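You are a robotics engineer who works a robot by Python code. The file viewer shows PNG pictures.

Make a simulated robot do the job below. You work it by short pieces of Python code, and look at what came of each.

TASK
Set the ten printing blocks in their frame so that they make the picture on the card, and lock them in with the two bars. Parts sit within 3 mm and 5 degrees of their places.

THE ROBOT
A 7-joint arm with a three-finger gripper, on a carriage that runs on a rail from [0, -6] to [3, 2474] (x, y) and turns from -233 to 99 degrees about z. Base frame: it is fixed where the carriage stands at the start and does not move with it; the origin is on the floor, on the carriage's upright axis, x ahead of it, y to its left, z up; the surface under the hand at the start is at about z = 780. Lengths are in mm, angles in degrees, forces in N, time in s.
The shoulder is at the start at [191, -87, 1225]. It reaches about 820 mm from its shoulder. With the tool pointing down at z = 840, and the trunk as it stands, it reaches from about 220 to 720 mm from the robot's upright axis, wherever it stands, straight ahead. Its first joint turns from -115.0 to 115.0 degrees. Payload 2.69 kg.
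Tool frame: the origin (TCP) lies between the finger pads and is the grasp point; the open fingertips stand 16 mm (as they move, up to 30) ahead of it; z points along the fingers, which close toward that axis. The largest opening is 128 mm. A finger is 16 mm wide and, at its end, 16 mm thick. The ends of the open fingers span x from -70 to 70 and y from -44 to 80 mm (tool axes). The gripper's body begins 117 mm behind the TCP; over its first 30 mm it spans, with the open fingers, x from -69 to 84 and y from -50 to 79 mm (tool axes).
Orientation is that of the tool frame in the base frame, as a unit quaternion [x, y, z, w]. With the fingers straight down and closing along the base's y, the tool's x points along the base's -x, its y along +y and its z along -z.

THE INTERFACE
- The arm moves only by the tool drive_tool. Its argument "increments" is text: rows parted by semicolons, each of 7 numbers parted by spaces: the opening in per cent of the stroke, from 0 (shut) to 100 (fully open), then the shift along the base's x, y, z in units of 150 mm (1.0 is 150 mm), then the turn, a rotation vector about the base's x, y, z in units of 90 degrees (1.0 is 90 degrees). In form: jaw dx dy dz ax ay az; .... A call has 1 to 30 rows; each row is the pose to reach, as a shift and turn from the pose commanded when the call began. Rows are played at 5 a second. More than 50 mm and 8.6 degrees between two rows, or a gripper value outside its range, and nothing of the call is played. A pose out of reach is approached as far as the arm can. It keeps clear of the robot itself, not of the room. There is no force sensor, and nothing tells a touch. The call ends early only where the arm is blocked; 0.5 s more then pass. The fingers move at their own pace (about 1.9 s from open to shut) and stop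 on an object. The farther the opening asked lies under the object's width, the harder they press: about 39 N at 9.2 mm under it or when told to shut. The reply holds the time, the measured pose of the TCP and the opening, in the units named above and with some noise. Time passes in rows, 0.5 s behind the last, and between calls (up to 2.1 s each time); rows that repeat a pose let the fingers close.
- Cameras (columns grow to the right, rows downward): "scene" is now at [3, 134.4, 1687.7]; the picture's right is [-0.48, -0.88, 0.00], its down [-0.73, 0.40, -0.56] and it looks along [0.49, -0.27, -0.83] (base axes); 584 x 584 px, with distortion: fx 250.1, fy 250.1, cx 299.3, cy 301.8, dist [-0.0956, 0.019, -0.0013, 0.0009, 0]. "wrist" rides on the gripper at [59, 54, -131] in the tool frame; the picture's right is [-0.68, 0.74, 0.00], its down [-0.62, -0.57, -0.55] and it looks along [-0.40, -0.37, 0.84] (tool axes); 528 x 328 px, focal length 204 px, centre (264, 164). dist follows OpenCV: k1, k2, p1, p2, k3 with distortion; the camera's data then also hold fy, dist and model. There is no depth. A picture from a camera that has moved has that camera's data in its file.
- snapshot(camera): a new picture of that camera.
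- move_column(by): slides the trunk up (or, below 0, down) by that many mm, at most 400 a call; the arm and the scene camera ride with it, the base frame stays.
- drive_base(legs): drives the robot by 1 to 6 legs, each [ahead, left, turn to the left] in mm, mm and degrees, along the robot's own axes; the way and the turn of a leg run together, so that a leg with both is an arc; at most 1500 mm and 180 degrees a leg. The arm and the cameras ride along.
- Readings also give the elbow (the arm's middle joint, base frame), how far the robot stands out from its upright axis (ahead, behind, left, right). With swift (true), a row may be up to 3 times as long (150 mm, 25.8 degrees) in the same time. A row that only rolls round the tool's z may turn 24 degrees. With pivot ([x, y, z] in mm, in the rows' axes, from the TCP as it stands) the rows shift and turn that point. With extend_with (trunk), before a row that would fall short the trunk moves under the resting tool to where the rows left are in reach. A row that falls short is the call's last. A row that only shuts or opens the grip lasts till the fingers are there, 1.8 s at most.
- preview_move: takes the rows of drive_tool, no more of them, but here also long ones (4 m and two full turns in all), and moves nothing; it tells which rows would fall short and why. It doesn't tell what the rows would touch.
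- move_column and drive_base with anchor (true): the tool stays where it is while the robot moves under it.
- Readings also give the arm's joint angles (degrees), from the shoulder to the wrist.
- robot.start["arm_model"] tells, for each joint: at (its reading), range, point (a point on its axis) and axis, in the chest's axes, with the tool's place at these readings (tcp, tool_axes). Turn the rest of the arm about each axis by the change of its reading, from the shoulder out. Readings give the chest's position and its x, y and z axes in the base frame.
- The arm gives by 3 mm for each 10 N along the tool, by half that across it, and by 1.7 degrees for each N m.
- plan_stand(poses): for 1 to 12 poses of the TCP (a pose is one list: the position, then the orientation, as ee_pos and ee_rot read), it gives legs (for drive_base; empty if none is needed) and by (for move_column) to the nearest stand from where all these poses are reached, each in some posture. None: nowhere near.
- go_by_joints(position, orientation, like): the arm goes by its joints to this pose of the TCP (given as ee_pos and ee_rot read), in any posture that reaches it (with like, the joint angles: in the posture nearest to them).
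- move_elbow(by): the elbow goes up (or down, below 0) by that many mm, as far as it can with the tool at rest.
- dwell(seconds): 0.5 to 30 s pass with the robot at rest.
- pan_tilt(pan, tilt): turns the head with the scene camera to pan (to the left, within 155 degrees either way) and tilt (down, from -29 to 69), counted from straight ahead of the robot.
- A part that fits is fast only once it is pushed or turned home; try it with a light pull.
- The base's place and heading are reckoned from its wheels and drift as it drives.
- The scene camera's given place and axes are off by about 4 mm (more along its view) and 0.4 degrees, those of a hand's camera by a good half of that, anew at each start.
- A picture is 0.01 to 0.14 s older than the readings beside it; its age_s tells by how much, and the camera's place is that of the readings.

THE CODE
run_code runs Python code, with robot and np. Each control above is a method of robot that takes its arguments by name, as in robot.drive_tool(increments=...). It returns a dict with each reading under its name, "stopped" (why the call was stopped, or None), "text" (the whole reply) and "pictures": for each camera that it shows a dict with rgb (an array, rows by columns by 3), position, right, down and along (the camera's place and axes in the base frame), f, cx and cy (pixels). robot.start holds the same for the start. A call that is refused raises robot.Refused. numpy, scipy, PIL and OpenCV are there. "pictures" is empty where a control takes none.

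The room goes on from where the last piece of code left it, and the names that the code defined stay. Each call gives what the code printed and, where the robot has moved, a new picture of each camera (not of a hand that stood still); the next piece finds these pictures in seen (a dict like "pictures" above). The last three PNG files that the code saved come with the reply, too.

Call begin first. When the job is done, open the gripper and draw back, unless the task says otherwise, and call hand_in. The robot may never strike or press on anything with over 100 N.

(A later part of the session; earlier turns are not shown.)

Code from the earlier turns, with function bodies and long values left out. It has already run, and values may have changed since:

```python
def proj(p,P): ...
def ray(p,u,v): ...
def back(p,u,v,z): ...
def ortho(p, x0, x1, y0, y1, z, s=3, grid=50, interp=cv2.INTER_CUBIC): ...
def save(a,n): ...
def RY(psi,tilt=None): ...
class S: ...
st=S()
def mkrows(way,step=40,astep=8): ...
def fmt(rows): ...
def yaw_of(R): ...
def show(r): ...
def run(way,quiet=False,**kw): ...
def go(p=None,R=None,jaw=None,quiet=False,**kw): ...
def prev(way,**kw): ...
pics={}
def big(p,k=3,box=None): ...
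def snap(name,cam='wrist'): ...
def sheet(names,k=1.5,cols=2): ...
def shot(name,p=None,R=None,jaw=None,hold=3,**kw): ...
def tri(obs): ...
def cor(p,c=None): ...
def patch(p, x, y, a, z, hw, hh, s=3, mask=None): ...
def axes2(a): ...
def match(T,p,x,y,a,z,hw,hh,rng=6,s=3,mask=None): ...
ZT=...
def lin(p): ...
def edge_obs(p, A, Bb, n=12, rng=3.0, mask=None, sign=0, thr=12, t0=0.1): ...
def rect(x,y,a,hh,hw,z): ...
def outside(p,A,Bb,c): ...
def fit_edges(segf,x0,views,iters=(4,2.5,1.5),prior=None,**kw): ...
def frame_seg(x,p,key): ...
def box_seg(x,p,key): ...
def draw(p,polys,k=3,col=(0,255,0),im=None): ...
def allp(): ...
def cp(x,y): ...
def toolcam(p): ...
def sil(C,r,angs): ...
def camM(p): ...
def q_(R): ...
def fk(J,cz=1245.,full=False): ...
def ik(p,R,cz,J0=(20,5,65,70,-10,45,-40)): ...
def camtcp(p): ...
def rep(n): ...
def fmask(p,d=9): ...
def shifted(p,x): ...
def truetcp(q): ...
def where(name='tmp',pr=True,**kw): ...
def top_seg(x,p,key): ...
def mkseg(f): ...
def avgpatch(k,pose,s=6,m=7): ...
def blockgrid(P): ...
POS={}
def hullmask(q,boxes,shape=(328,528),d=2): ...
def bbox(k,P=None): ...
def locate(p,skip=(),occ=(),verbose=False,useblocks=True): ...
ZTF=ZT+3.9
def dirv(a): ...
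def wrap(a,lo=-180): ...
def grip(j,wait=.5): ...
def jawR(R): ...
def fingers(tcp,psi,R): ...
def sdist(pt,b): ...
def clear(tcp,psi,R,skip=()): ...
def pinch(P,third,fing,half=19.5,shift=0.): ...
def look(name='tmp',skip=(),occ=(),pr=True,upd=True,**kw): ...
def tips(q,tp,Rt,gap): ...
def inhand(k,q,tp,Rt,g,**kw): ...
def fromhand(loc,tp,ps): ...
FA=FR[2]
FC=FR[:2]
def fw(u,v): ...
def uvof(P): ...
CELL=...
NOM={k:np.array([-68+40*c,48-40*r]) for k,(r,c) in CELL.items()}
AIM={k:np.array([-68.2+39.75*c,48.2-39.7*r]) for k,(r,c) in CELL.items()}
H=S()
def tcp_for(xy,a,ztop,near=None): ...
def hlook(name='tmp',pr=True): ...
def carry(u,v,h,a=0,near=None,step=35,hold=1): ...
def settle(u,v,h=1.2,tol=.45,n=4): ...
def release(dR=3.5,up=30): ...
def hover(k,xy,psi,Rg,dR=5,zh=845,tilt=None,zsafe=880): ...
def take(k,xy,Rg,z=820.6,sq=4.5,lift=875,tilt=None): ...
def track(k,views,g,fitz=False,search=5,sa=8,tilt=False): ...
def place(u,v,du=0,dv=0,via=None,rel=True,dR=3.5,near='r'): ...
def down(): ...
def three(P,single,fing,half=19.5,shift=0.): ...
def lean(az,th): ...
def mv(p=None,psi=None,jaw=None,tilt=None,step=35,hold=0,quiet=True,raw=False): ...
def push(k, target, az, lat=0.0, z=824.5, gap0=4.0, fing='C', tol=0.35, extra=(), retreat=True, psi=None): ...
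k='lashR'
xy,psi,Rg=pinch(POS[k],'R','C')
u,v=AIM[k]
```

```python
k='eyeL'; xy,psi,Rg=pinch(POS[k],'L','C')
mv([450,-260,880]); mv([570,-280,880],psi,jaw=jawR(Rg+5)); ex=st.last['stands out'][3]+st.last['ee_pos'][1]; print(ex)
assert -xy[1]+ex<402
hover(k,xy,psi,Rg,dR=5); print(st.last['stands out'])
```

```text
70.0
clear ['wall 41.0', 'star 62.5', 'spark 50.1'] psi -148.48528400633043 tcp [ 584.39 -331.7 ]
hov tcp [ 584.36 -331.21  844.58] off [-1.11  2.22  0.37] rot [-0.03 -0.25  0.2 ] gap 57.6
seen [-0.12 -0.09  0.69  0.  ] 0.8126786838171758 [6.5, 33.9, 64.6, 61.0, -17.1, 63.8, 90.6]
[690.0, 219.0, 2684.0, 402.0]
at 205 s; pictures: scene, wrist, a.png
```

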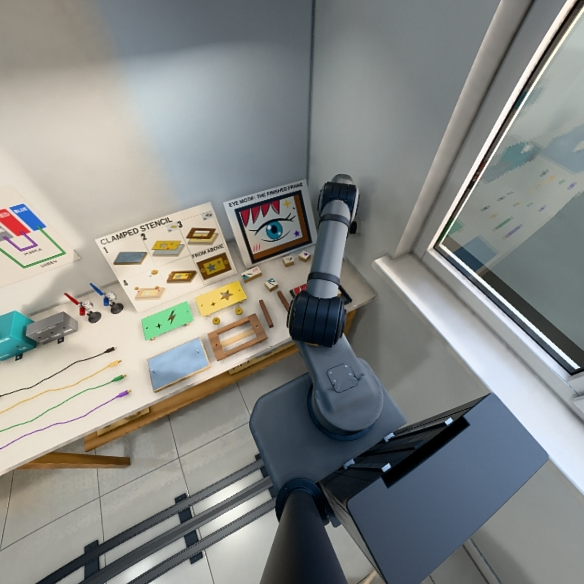

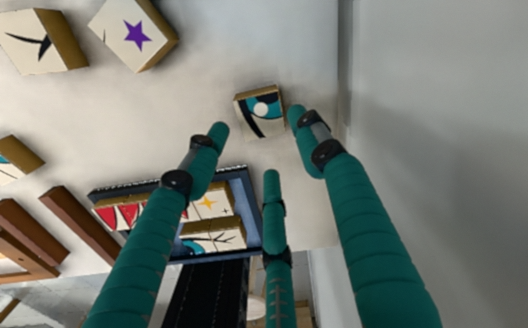

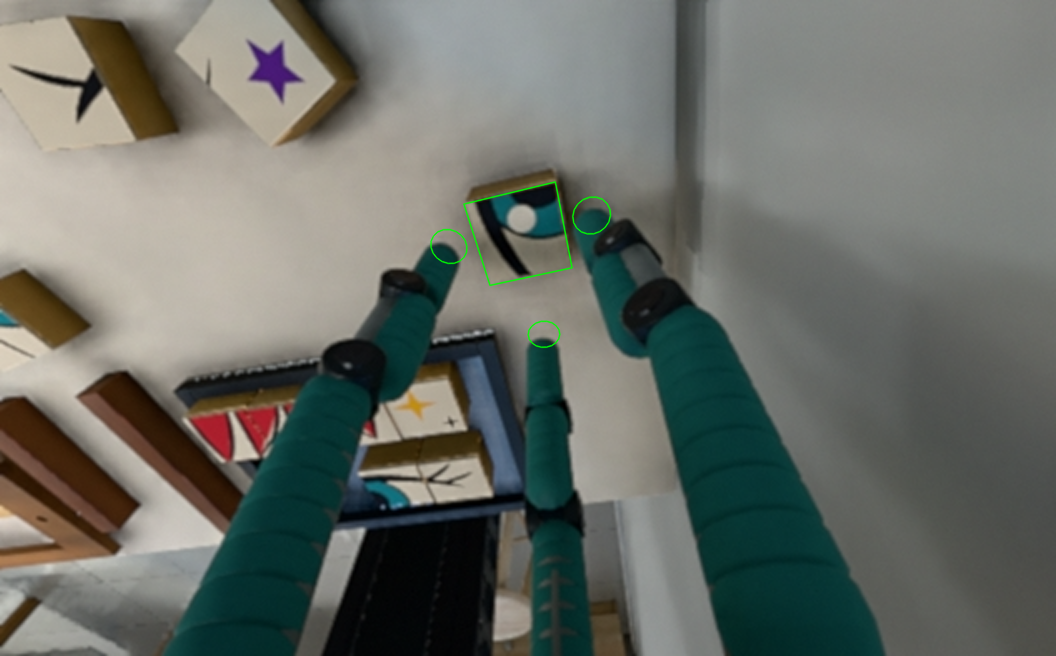

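```python
take(k,xy,Rg,z=820.6)
assert abs(st.last['finger_gap']-47.6)<1.5
mv([570,-240,880])
u,v=AIM[k]; place(u,v-24,-4,-2,via=[480,-180],dR=3)
save(big(pics['rel'],2),'a.png')
```

```text
tmp tcp [ 584.07 -332.6   828.29] off [-1.43  1.32  0.06] rot [-0.02 -0.23  0.19] gap 57.6
tmp tcp [ 585.67 -331.12  821.06] off [-0.14  1.89  0.52] rot [-0.14 -0.2   0.26] gap 57.6
tmp tcp [ 584.34 -332.26  820.34] off [-0.19  1.33  0.26] rot [-0.11 -0.26  0.24] gap 57.6
gap 47.9 expected 47.50852961085883
g1 tcp [ 584.48 -332.36  820.26] off [-0.05  1.23  0.18] rot [-0.13 -0.26  0.25] gap 47.9
gripped, moved [-0.62 -0.1   0.68  0.  ] loc [ -13.41    7.15 -119.57  -15.87] 0.8475480983534791
g2 tcp [ 584.07 -331.54  845.78] off [-0.37  1.39  0.36] block uv [124.1  135.78  92.4 ] h 21.6 slip [ 0.01 -0.02  0.01  0.  ] e 0.9 gap 47.9
psi 119.31674859769396 clear ['eyeR 13.5', 'hair2 5.9', 'hair1 36.4']
tmp tcp [ 445.92 -157.38  875.46] off [-0.69  2.2   1.66] block uv [-33.12 -18.04  -0.92] h 51.3 slip [-0.08  0.13 -0.41  0.  ] e 0.7 gap 47.9
tmp tcp [ 445.67 -158.39  850.79] off [-1.23  1.86  0.29] block uv [-32.14 -18.13   0.27] h 26.6 slip [0.08 0.07 0.2  0.  ] e 0.8 gap 47.9
tmp tcp [ 445.56 -158.36  837.61] off [-2.05  1.59  0.74] block uv [-32.14 -18.22   0.3 ] h 13.5 slip [-0.05 -0.01  0.04  0.  ] e 0.8 gap 47.9
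tmp tcp [ 447.56 -159.25  826.14] off [-1.44  1.59 -0.27] block uv [-31.25 -16.22   0.29] h 2.0 slip [-0.01  0.    0.05  0.  ] e 0.8 gap 47.9
tmp tcp [ 448.   -162.38  826.12] off [-1.78  1.27  0.48] block uv [-28.15 -15.82  -0.08] h 2.0 slip [-0.   -0.05  0.03  0.  ] e 0.8 gap 47.9
tmp tcp [ 448.23 -162.18  824.39] off [-1.55  1.46  0.81] block uv [-28.32 -15.6   -0.18] h 0.2 slip [-0.04  0.   -0.02  0.  ] e 0.8 gap 47.9
released eyeL uv [-28.29 -15.56  -0.47] aim [-28.45   8.5 ] moved [ 0.03 -0.03 -0.29  0.  ] e 0.6
at 226 s; pictures: scene, wrist, b.png, a.png
```

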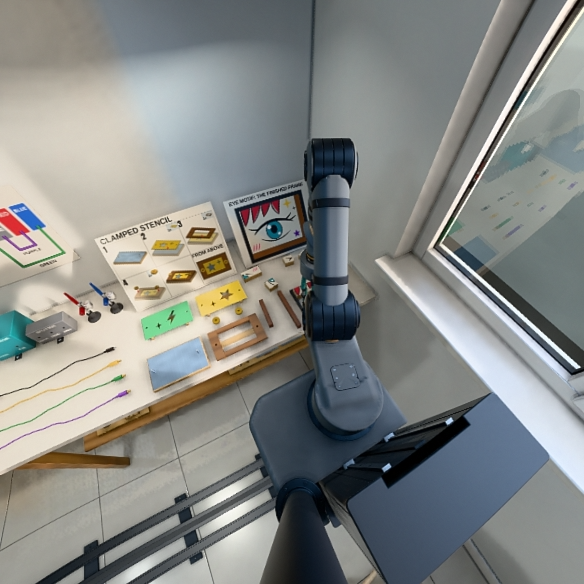

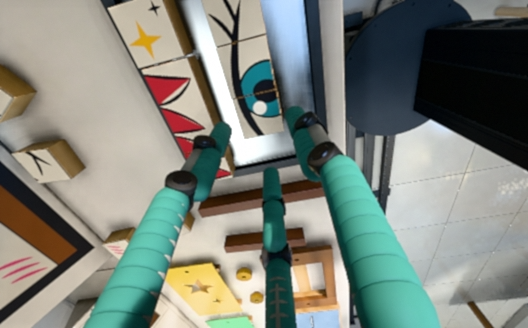

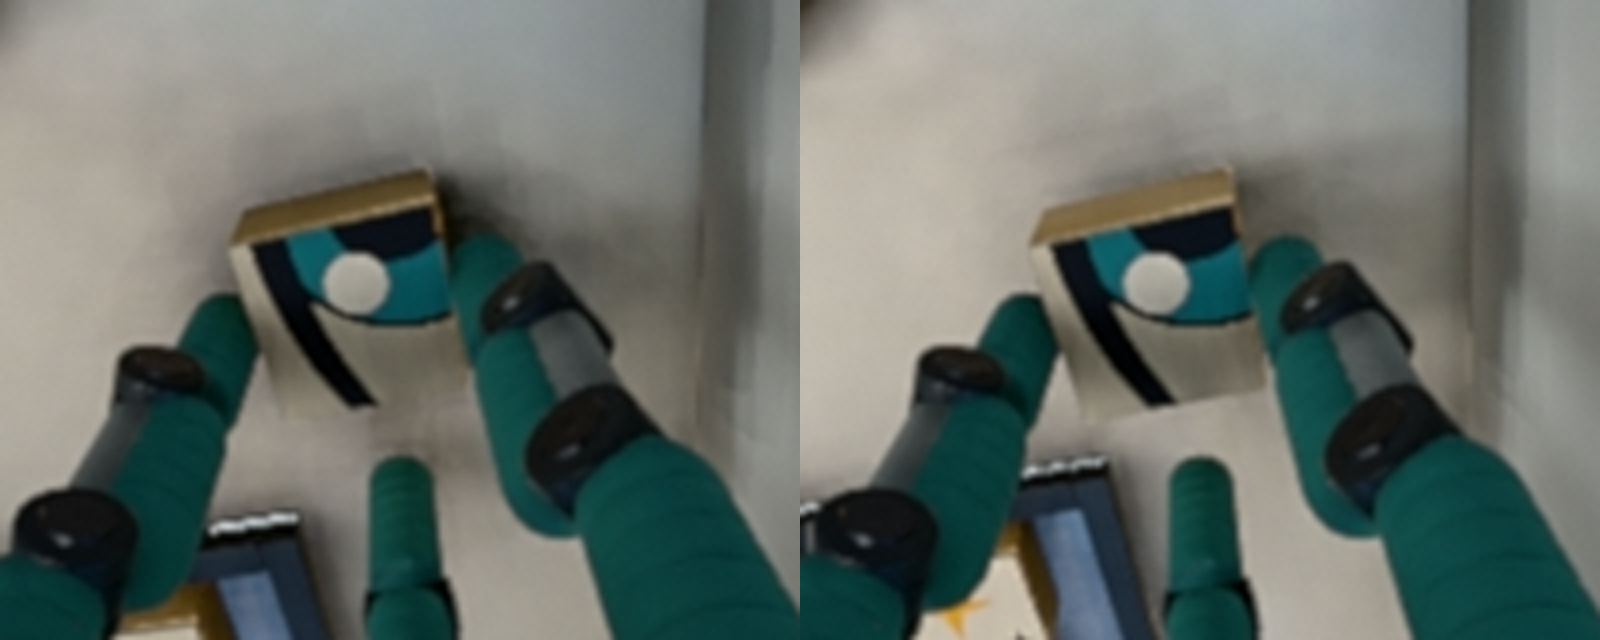

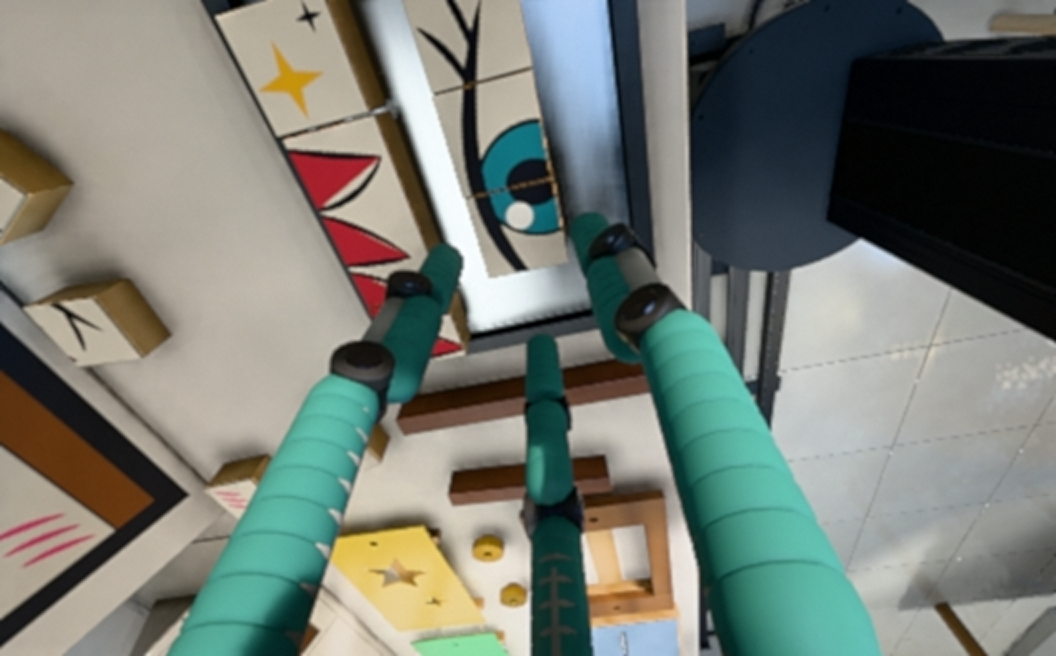

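```python
k='lashL'; xy,psi,Rg=pinch(POS[k],'L','C',shift=-5); hover(k,xy,psi,Rg,dR=4); print(st.last['stands out'])
```

```text
clear ['star 48.2', 'card 11.3', 'card 36.7'] psi 114.19770812315676 tcp [ 688.68 -165.79]
hov tcp [ 688.2  -166.31  843.7 ] off [-1.74  1.14 -0.51] rot [-0.12  0.03  0.04] gap 55.3
seen [-0.15 -0.12  0.28  0.  ] 0.5933303145356114 [15.0, -0.3, 67.0, 55.3, -18.6, 67.8, -147.4]
[755.0, 218.0, 2684.0, 269.0]
at 229 s; pictures: scene, wrist, a.png
```

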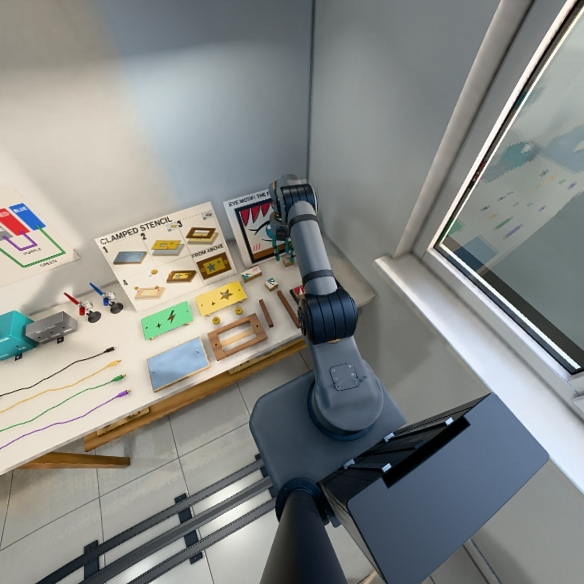

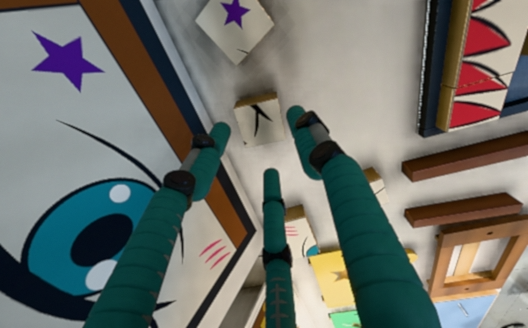

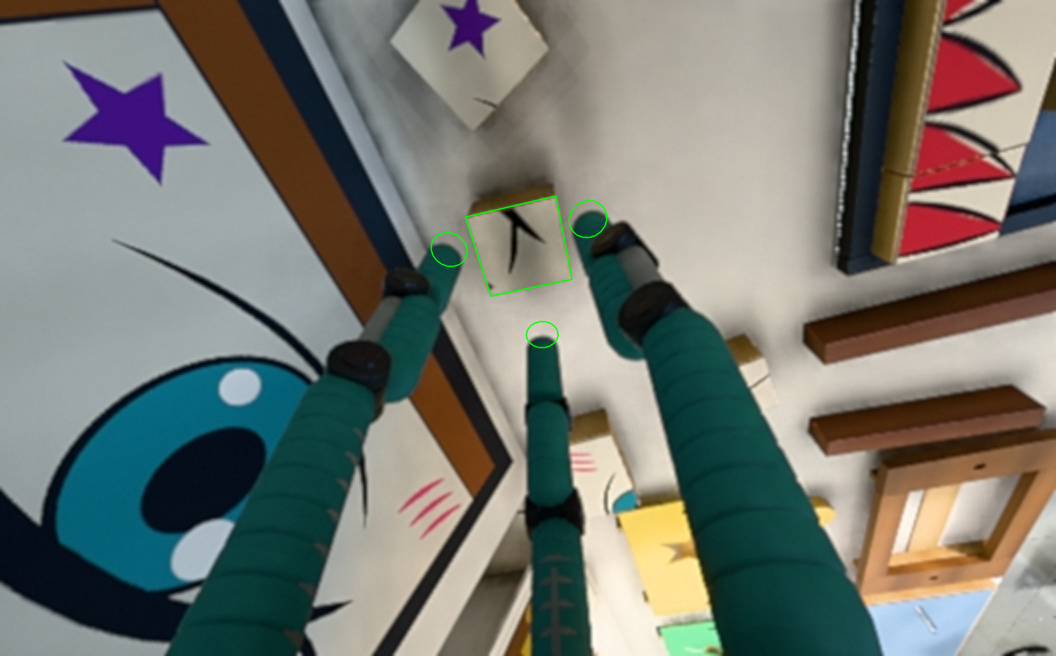

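```python
take(k,xy,Rg,z=820.8)
assert abs(st.last['finger_gap']-47.6)<1.5
mv([600,-160,880])
u,v=AIM[k]; v-=24
carry(u-4,v,50,near='r'); hlook(); carry(u-4,v,28,step=12); hlook(); carry(u-3,v,15,step=7); hlook()
print(clear(tcp_for(fw(u,v),FA,ZTF)[0],st.psi,H.R+3,skip=[k]))
settle(u+.2,v,h=12.5,tol=.35)
hlook('h1'); q=pics['h1']['loc']; print('eyeL',uvof(track('eyeL',[q],POS['eyeL'],search=0)[0]))
save(big(pics['h1'],4,(130,0,400,220)),'a.png')
```

```text
tmp tcp [ 689.57 -165.84  828.23] off [-0.85  1.09 -1.08] rot [-0.19  0.12  0.03] gap 55.3
tmp tcp [ 688.52 -165.34  822.07] off [-1.02  1.53  0.19] rot [-0.2   0.09 -0.07] gap 55.3
tmp tcp [ 689.41 -165.73  820.05] off [-0.3   1.59 -0.56] rot [-0.02 -0.21 -0.07] gap 55.3
gap 47.5 expected 47.50852961085883
g1 tcp [ 689.27 -165.97  820.76] off [-0.44  1.34  0.15] rot [-0.09  0.09 -0.07] gap 47.5
gripped, moved [0.93 0.27 0.28 0.  ] loc [  -9.15    4.92 -119.66  -16.37] 0.7550622756414316
g2 tcp [ 688.2  -166.23  844.62] off [-0.92  0.89 -1.03] block uv [-30.25 223.38  -5.23] h 20.0 slip [ 0.03 -0.01 -0.    0.  ] e 0.8 gap 47.5
tmp tcp [ 448.48 -122.4   876.13] off [-1.    1.76  0.44] block uv [-72.92 -15.6   -0.26] h 51.5 slip [-0.14  0.06 -0.03  0.  ] e 0.5 gap 47.5
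tmp tcp [ 448.72 -122.53  852.08] off [-0.81  2.35 -0.14] block uv [-72.82 -15.3    0.03] h 27.4 slip [ 0.04  0.   -0.15  0.  ] e 0.5 gap 47.5
tmp tcp [ 448.4  -124.92  841.19] off [-0.94  1.58  1.4 ] block uv [-70.43 -15.59   0.16] h 16.5 slip [-0.01 -0.01  0.06  0.  ] e 0.5 gap 47.5
['eyeL 9.3', 'hair1 6.6', 'long 9.0']
tmp tcp [ 448.33 -127.87  836.81] off [-1.12  1.07  1.05] block uv [-67.48 -15.68   0.12] h 12.2 slip [-0.    0.02  0.04  0.  ] e 0.5 gap 47.5
tmp tcp [ 448.41 -127.71  836.85] off [-1.23  0.69  0.75] block uv [-67.63 -15.59   0.15] h 12.2 slip [ 0.   -0.    0.02  0.  ] e 0.5 gap 47.5
tmp tcp [ 448.44 -126.    837.43] off [-1.32  2.04  1.02] block uv [-69.35 -15.64  -0.34] h 12.8 slip [-0.   -0.02  0.01  0.  ] e 0.5 gap 47.5
tmp tcp [ 448.24 -128.17  837.13] off [-1.6   1.22  0.98] block uv [-67.16 -15.76   0.22] h 12.5 slip [-0.01  0.02  0.04  0.  ] e 0.5 gap 47.5
h1 tcp [ 448.24 -128.17  837.13] off [-1.6   1.22  0.99] block uv [-67.16 -15.75   0.2 ] h 12.5 slip [-0.   -0.   -0.02  0.  ] e 0.5 gap 47.5
eyeL [-28.25 -15.56  -0.18]
at 241 s; pictures: scene, wrist, b.png, a.png
```

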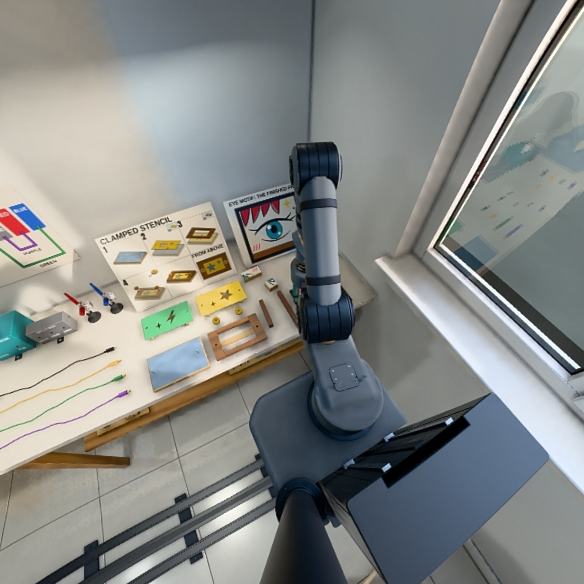

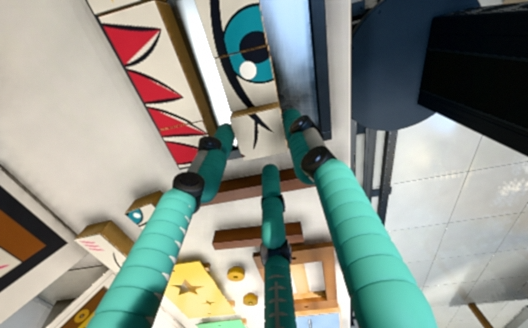

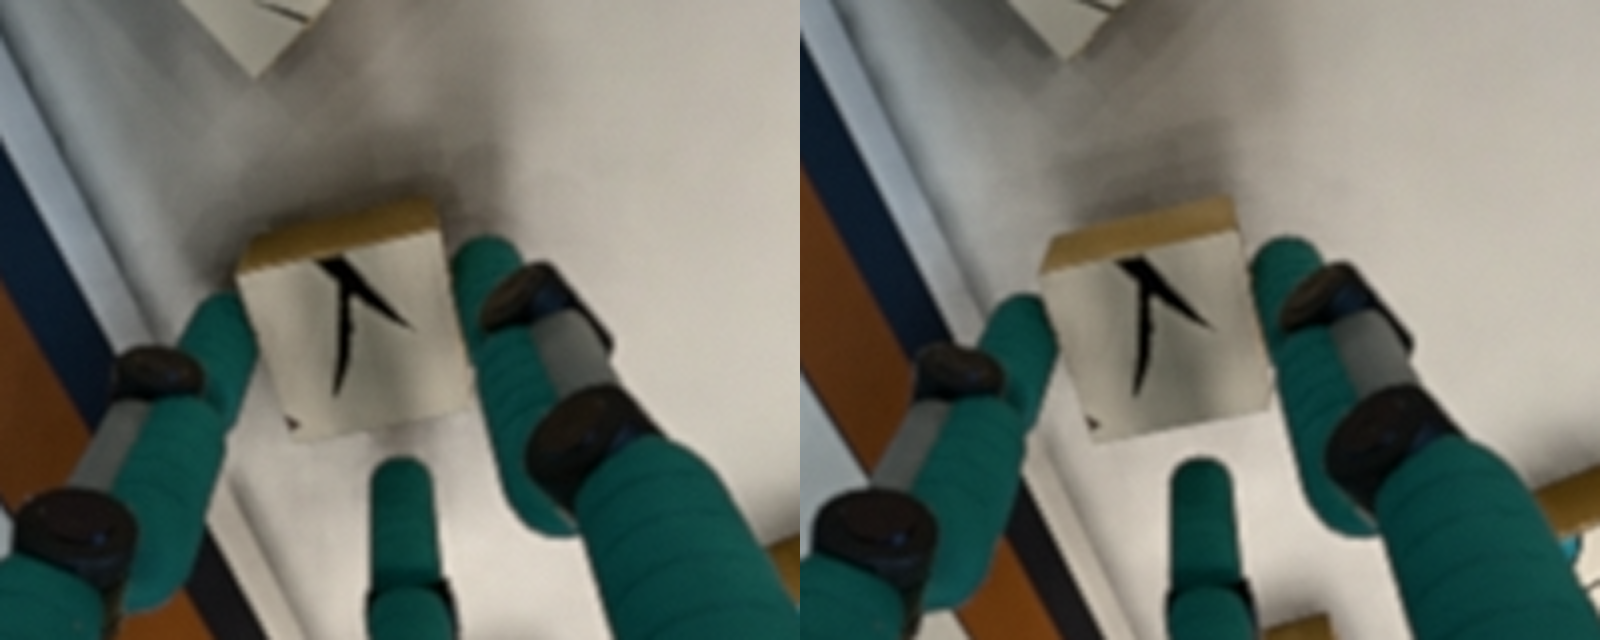

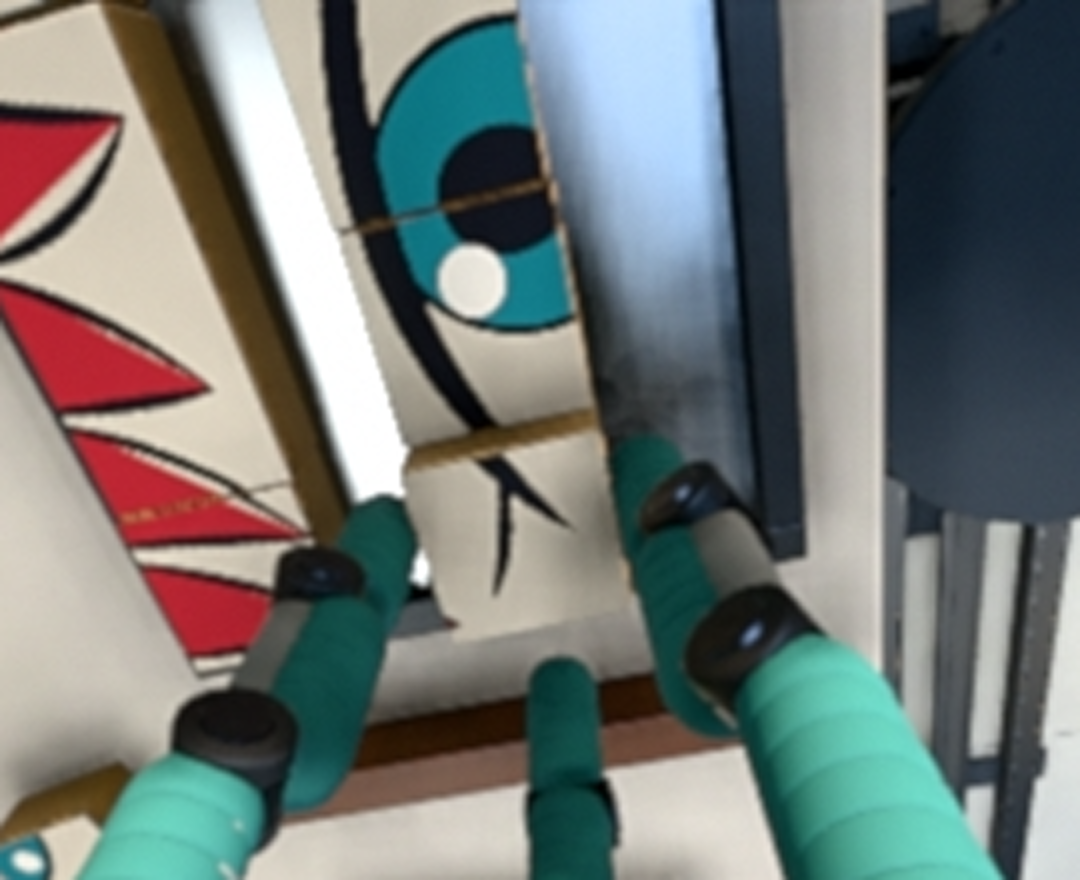

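```python
for dz in(3.5,3.5,3.5):
    h0=fromhand(H.loc,st.p+st.off,st.psi)[3]
    mv(st.p+[0,.1,-dz],raw=True,step=2,hold=1); t_=hlook()
    assert h0-t_[3]>dz-1.8
t_=down(); release(3)
def survey(names=None,psis=(42.7,),z=875,show=True,centre=None):
    qs=[]
    for ps in psis:
        # camera roughly over the frame's middle
        c=(FC if centre is None else np.array(centre))+dirv(ps-42.7)*55
        mv([*(st.p+st.off)[:2],max(z,st.p[2])]); mv([*c,z],ps,jaw=100,hold=2)
        p=snap('sv%d'%len(qs)); q,_=locate(p,useblocks=False); p['loc']=q; qs.append(q); st.off=truetcp(q)[0]-st.p
    for k in POS:
        if np.abs(uvof(POS[k])[:2]).max()<90 and POS[k][3]>806:
            t_,e=track(k,qs,POS[k],search=1.67,sa=0)
            if t_ is not None: POS[k]=t_; print('%6s'%k,uvof(t_),'off nominal',uvof(t_)[:2]-NOM[k],'e %.1f'%e)
    if show: save(ortho(qs[0],375,555,-320,-95,ZTF,4,grid=0),'a.png')
    return qs
qs=survey(psis=(42.7,))
```

```text
tmp tcp [ 448.19 -127.74  833.06] off [-1.65  1.55  0.42] block uv [-67.62 -15.82  -0.01] h 8.4 slip [ 0.03 -0.01 -0.14  0.  ] e 0.5 gap 47.5
tmp tcp [ 448.73 -128.13  829.  ] off [-1.11  1.06 -0.15] block uv [-67.24 -15.27   0.12] h 4.3 slip [0.01 0.   0.04 0.  ] e 0.5 gap 47.5
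tmp tcp [ 448.46 -128.12  825.18] off [-1.38  0.97 -0.46] block uv [-67.23 -15.53   0.32] h 0.5 slip [-0.01 -0.    0.16  0.  ] e 0.5 gap 47.5
tmp tcp [ 448.47 -128.05  825.65] off [-1.37  1.04  0.63] block uv [-67.33 -15.51   0.14] h 1.0 slip [ 0.01 -0.02 -0.16  0.  ] e 0.5 gap 47.5
released lashL uv [-67.61 -15.45   0.01] aim [-68.2   8.5] moved [ 0.06  0.28 -0.12  0.  ] e 0.3
 lashL [-68.08 -14.04  -0.05] off nominal [ -0.08 -22.04] e 0.3
 hair2 [-8.91 49.41 -0.33] off nominal [-0.91  1.41] e 0.5
 hair1 [-68.97  50.24   0.92] off nominal [-0.97  2.24] e 0.5
 lashR [ 51.36 -14.26  -0.24] off nominal [ -0.64 -22.26] e 0.3
  eyeL [-28.35 -14.05  -0.22] off nominal [ -0.35 -22.05] e 0.6
  eyeR [ 12.31 -13.89  -0.7 ] off nominal [  0.31 -21.89] e 0.8
 spark [51.52 49.57  0.2 ] off nominal [-0.48  1.57] e 0.2
at 249 s; pictures: scene, wrist, a.png
```

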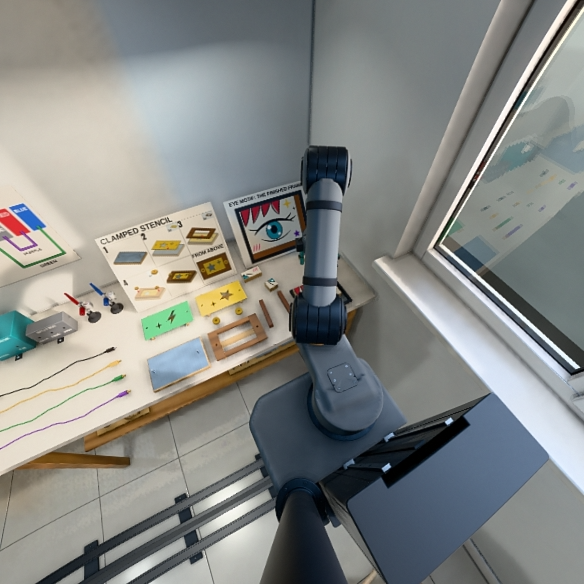

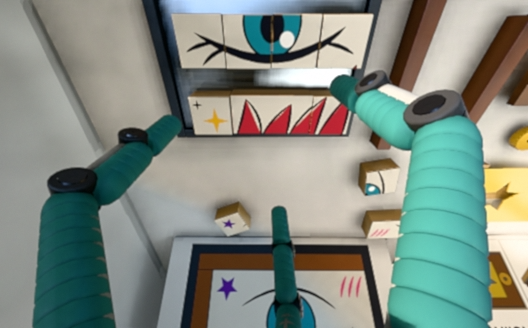

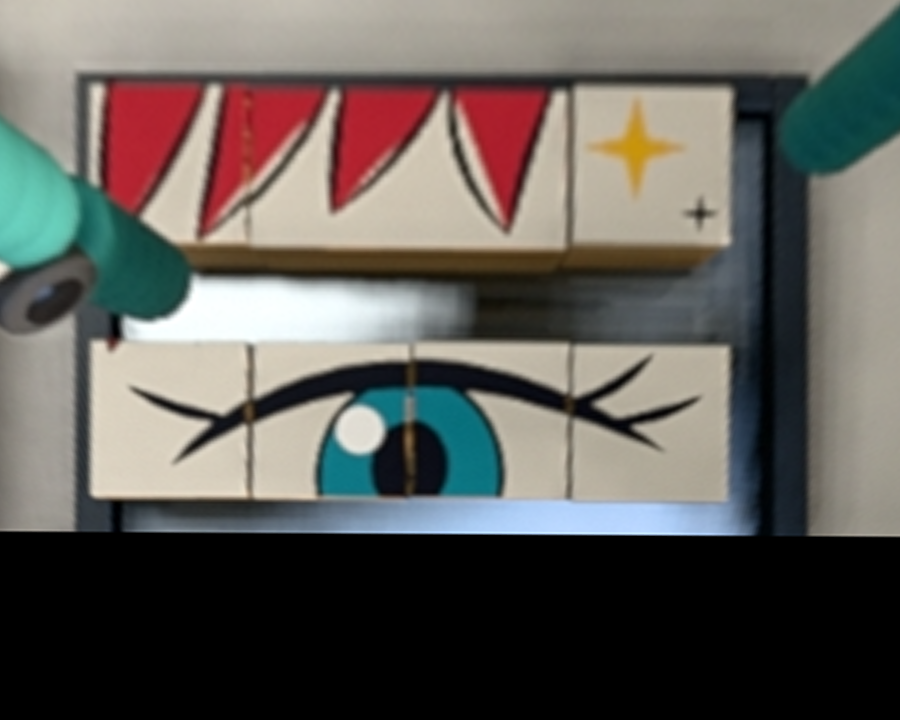

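```python
def survey(psis=(42.7,-137.3),z=880,show=True,upd=True):
    qs=[]
    for ps in psis:
        c=FC-dirv(ps-42.7)*(5+20*abs(np.sin(np.radians(ps-42.7))))
        mv([*(st.p+st.off)[:2],max(z,st.p[2])]); mv([*c,z],ps,jaw=100,hold=2)
        p=snap('sv%d'%len(qs)); q,_=locate(p,useblocks=False); p['loc']=q; qs.append(q); st.off=truetcp(q)[0]-st.p
    for k in CELL:
        if np.abs(uvof(POS[k])[:2]).max()<90 and POS[k][3]>806:
            one=[track(k,[q],POS[k],search=1.67,sa=0)[0] for q in qs]
            t_,e=track(k,qs,POS[k],search=1.67,sa=0)
            if t_ is not None:
                if upd: POS[k]=t_
                print('%6s'%k,uvof(t_),'off nominal',uvof(t_)[:2]-NOM[k],'e %.1f'%e,[None if o is None else (uvof(o)-uvof(t_)).round(1) for o in one])
    if show: save(np.hstack([ortho(q,375,555,-320,-95,ZTF,3.4,grid=0) for q in qs[:2]]),'a.png')
    return qs
qs=survey()
```

```text
hair1 [-68.43  48.08   1.  ] off nominal [-0.43  0.08] e 0.8 [array([ 0.3,  0.8, -0.5]), array([-0.1, -0.3,  0. ])]
 hair2 [-8.64 47.13 -0.18] off nominal [-0.64 -0.87] e 0.6 [array([ 0.2,  0.5, -0.1]), array([-0.2, -0.3,  0.1])]
 spark [51.71 47.67  0.3 ] off nominal [-0.29 -0.33] e 0.3 [array([ 0.1,  0.2, -0.1]), array([-0.3, -0.4,  0.1])]
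 lashL [-67.85 -15.59   0.09] off nominal [  0.15 -23.59] e 0.6 [array([ 0.4,  0.5, -0.2]), array([ 0.2, -0.5,  0. ])]
  eyeL [-27.97 -15.91  -0.06] off nominal [  0.03 -23.91] e 0.9 [array([ 0.1,  0.7, -0.3]), array([-0. , -0.3, -0.4])]
  eyeR [ 12.42 -15.83  -1.14] off nominal [  0.42 -23.83] e 1.0 [array([-0. ,  0.7,  0.7]), array([-0.3, -0.2,  0.9])]
 lashR [ 51.69 -15.88  -0.2 ] off nominal [ -0.31 -23.88] e 0.6 [array([-0.1,  0.3, -0.2]), array([-0.3, -0.5,  0.1])]
at 256 s; pictures: scene, wrist, a.png
```

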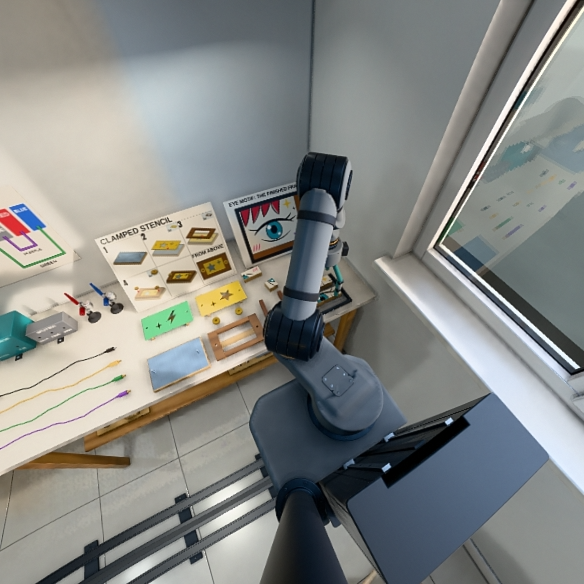

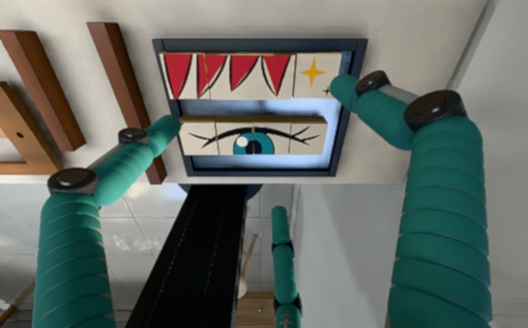

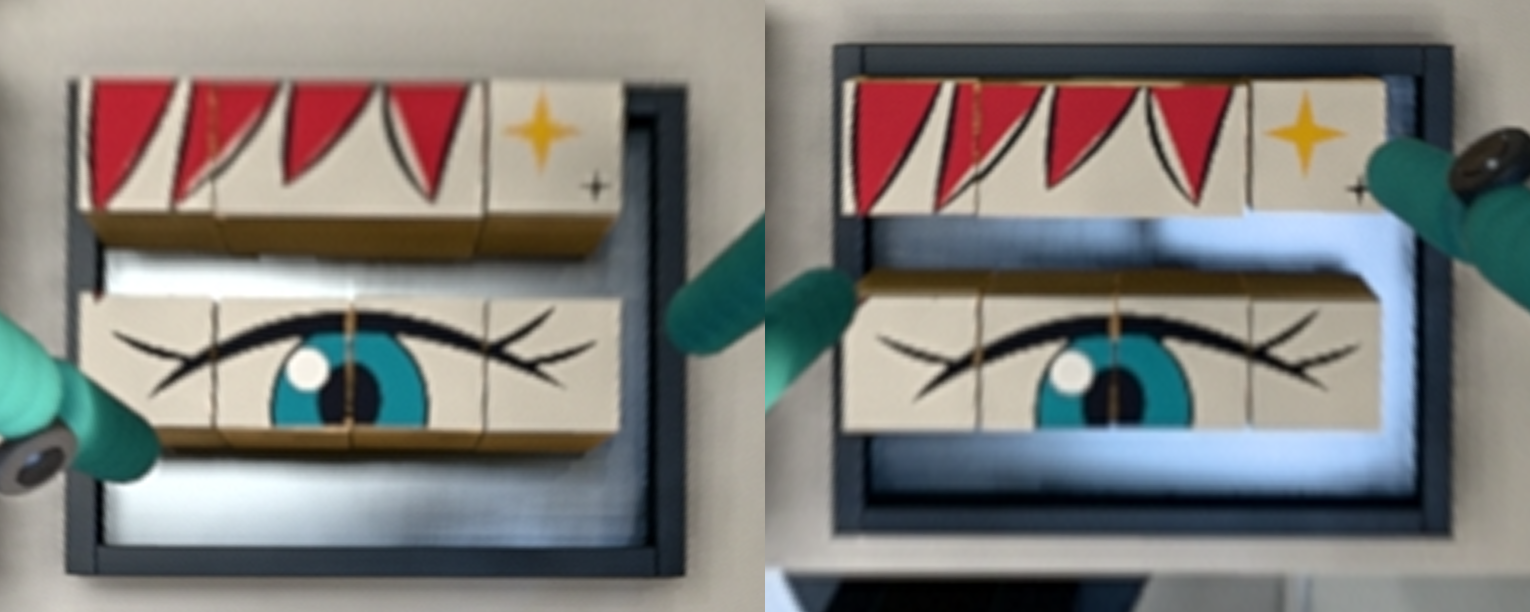

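```python
ZTF+=.45
for k in CELL:
    if POS[k][3]>806: POS[k][3]=ZTF
for k in('lashL','eyeL','eyeR','lashR'):
    push(k,AIM[k]+[0,.2],0)
qs=survey(psis=(-137.3,42.7))
```

```text
push lashL by 24.3 psi -150.23841109921963 ['lashL 4.0', 'lashL 4.0', 'lashL 25.0']
p0 tcp [ 409.48 -137.53  824.45] off [-0.36  1.68  0.23] rot [ 0.05 -0.22  0.03] gap 11.9
  uv [-67.15   7.54  -0.11] rem 1.16 finger gap 0.23 z 824.2 off [-0.26  1.19 -0.03] e 0.3
  uv [-67.21   8.39   0.14] rem 0.31 finger gap 0.24 z 825.2 off [-0.48  1.23  0.69] e 0.3
after lashL [-67.19   8.29  -0.12] aim [-68.2   8.5] e 0.3
push eyeL by 24.6 psi -150.23841109921963 ['eyeL 4.0', 'eyeL 4.0', 'eyeL 25.0']
p0 tcp [ 409.26 -177.12  825.87] off [-2.06  1.32  1.13] rot [ 0.06 -0.22  0.14] gap 11.9
  uv [-27.34   8.42  -0.28] rem 0.28 finger gap 0.41 z 824.5 off [-1.25  0.63  1.08] e 0.6
after eyeL [-27.35   8.45  -0.04] aim [-28.45   8.5 ] e 0.6
push eyeR by 24.5 psi -150.23841109921963 ['eyeR 4.0', 'eyeR 4.5', 'eyeR 25.2']
p0 tcp [ 409.01 -218.36  824.36] off [-0.53  1.15  0.14] rot [-0.03 -0.26  0.07] gap 11.9
  uv [13.32  7.27 -0.34] rem 1.43 finger gap 0.37 z 824.7 off [-0.83  1.05  0.33] e 0.8
  uv [13.24  8.42 -0.37] rem 0.28 finger gap 0.41 z 824.6 off [-1.12  1.09  0.4 ] e 0.8
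after eyeR [13.27  8.58 -0.25] aim [11.3  8.5] e 0.7
push lashR by 24.6 psi -150.23841109921963 ['lashR 4.0', 'lashR 4.1', 'lashR 25.0']
p0 tcp [ 409.   -257.28  824.64] off [-1.55  2.32 -0.09] rot [ 0.04 -0.24  0.02] gap 11.9
  uv [52.17  8.32 -0.29] rem 0.38 finger gap 0.70 z 824.5 off [-1.13  1.25 -0.06] e 0.4
  uv [52.08  8.53 -0.31] rem 0.17 finger gap 0.69 z 824.8 off [-1.59  0.87  0.2 ] e 0.4
after lashR [52.15  8.6  -0.11] aim [51.05  8.5 ] e 0.3
 hair1 [-68.13  48.72   0.81] off nominal [-0.13  0.72] e 0.7 [array([-0. , -0.1, -0.1]), array([0.1, 0.4, 0.1])]
 hair2 [-8.23 48.54  0.04] off nominal [-0.23  0.54] e 0.5 [array([ 0. , -0.1, -0.1]), array([-0. ,  0.2,  0. ])]
 spark [51.77 47.71  0.45] off nominal [-0.23 -0.29] e 0.3 [array([-0. , -0.2,  0.2]), array([-0. ,  0.2, -0.4])]
 lashL [-67.01   8.74  -0.16] off nominal [0.99 0.74] e 0.3 [array([-0.1, -0.1, -0.2]), array([0.1, 0.1, 0.2])]
  eyeL [-27.23   8.8   -0.2 ] off nominal [0.77 0.8 ] e 0.5 [array([-0.1, -0.2,  0.1]), array([0.1, 0.1, 0. ])]
  eyeR [12.99  8.91 -0.01] off nominal [0.99 0.91] e 0.6 [array([-0.1, -0.2, -0.1]), array([0.1, 0.2, 0.1])]
 lashR [52.15  8.66 -0.07] off nominal [0.15 0.66] e 0.4 [array([-0.1, -0.2, -0.2]), array([ 0. ,  0.3, -0. ])]
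at 296 s; pictures: scene, wrist, a.png
```

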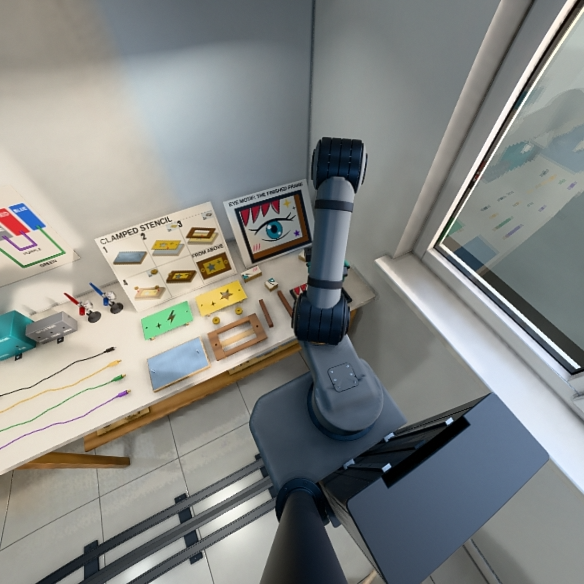

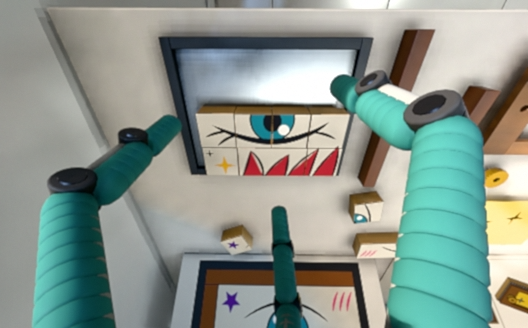

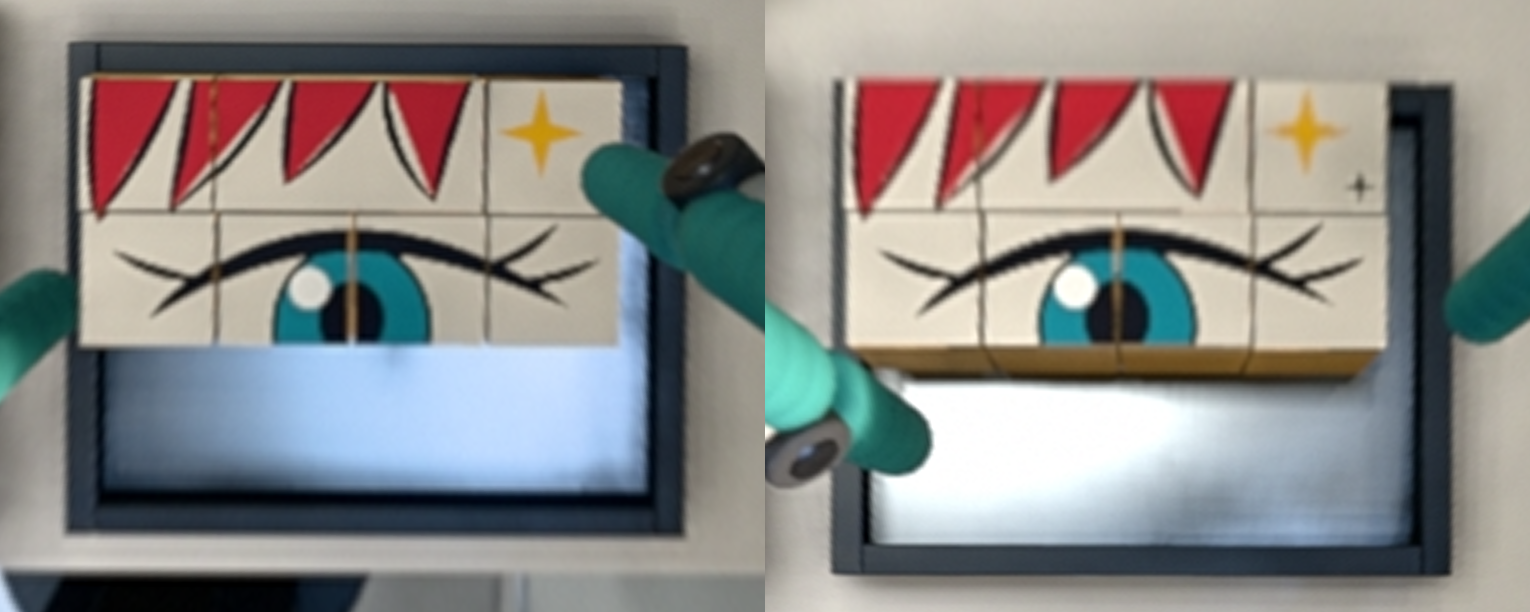

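```python
k='blush'; xy,psi,Rg=three(POS[k],'D','C'); hover(k,xy+.5*dirv(183),psi,Rg,dR=4.5); print(st.last['stands out'])
```

```text
clear ['stencil 12.6', 'eyeB 36.3', 'card 5.2'] psi 32.89999999999998 tcp [682.73  -7.17]
hov tcp [684.34  -6.41 845.53] off [0.73 1.87 1.1 ] rot [ 0.03  0.08 -0.03] gap 66.8
seen [ 0.16  0.1  -0.36  0.  ] 0.3548851351353863 [-5.4, 8.0, 60.9, 69.1, -15.8, 58.5, -51.1]
[754.0, 219.0, 2684.0, 219.0]
at 300 s; pictures: scene, wrist, a.png
```

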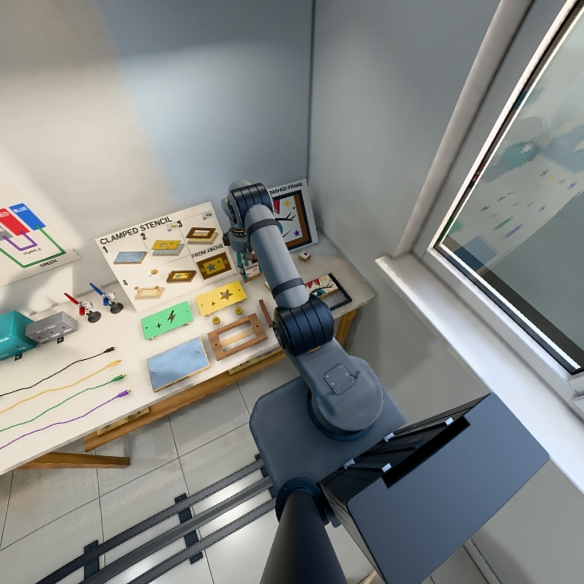

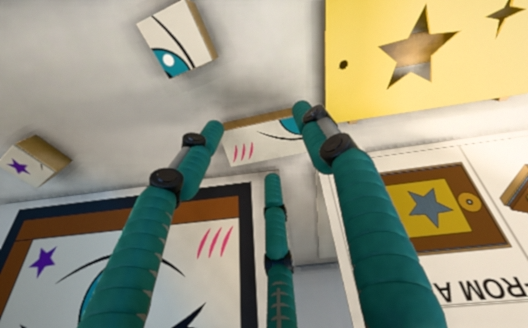

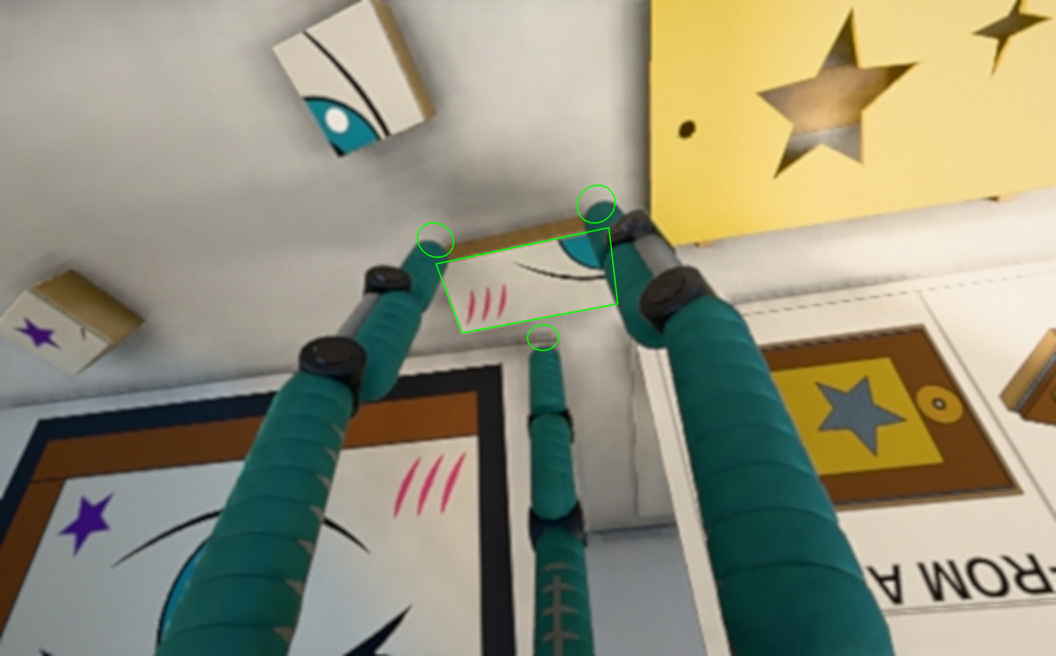

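```python
xy2=xy+.5*dirv(183)
mv([*xy2,838],step=6,hold=1); look(skip=[k],occ=[bbox(k)])
take(k,xy2,Rg,z=820.6)
assert abs(st.last['finger_gap']-56.8)<1.5
def settable(c,a):
    p,ps=tcp_for(c,a,ZT+45); mv(p,ps); p[2]-=35; mv(p,step=12,hold=1); hlook()
    p,ps=tcp_for(c,a,ZT+2); mv(p,step=4,hold=1); hlook()
    H.dz=ZT-ZTF; H.zt=ZT; down(); t_=release(4.5,up=28); H.dz=0; H.zt=None; return t_
settable([605,-160],182)
xy,psi,Rg=pinch(POS[k],'D','C',half=39.5); hover(k,xy,psi,Rg,dR=4.5,zh=840,zsafe=845)
```

```text
tmp tcp [682.79  -8.18 837.65] off [0.79 0.86 0.75] rot [ 0.06  0.08 -0.05] gap 66.8
tmp tcp [682.53  -6.   828.83] off [0.6  2.03 0.98] rot [-0.01  0.16 -0.  ] gap 66.8
tmp tcp [681.57  -8.38 819.94] off [-0.56  0.82  0.31] rot [-0.02  0.04 -0.08] gap 66.8
tmp tcp [682.73  -5.7  820.97] off [-0.56  2.29  0.69] rot [0.05 0.04 0.12] gap 66.8
gap 56.5 expected 57.33333333333333
g1 tcp [682.79  -5.62 821.13] off [-0.49  2.37  0.84] rot [ 0.05 -0.01  0.12] gap 56.5
gripped, moved [-0.16  0.22 -0.22  0.  ] loc [  7.44  -5.84 149.66 -16.74] 0.4254155876276266
g2 tcp [682.67  -9.1  844.87] off [-0.55  0.44  0.11] block uv [-196.87  227.29 -177.16] h 19.4 slip [-0.03  0.01  0.03  0.  ] e 0.4 gap 56.5
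tmp tcp [ 595.53 -157.    830.55] off [-0.63  2.48 -0.47] block uv [ -48.57  140.68 -177.63] h 5.1 slip [-0.05  0.07 -0.04  0.  ] e 0.5 gap 56.5
tmp tcp [ 594.88 -159.16  824.09] off [-1.45  2.39  0.5 ] block uv [ -46.41  140.   -177.65] h -1.4 slip [-0.02  0.01 -0.03  0.  ] e 0.5 gap 56.5
tmp tcp [ 594.96 -159.31  820.81] off [-1.37  2.23  0.29] block uv [ -46.22  140.11 -177.57] h -4.7 slip [-0.   -0.04  0.07  0.  ] e 0.5 gap 56.5
released blush uv [ -46.37  139.88 -177.76] aim [-48.33 -31.2 ] moved [-0.23  0.14 -0.19  0.  ] e 0.3
clear ['eyeB 23.6', 'star 51.4', 'card 38.2'] psi 31.999538439716275 tcp [ 631.44 -159.15]
hov tcp [ 632.03 -158.9   839.54] off [-0.04  0.77  0.18] rot [-0.02  0.26 -0.03] gap 102.4
seen [0.15 0.3  0.11 0.  ] 0.43887672005735395 [3.8, 15.9, 56.5, 81.0, -13.2, 49.6, -64.4]
at 313 s; pictures: scene, wrist, b.png, a.png
```

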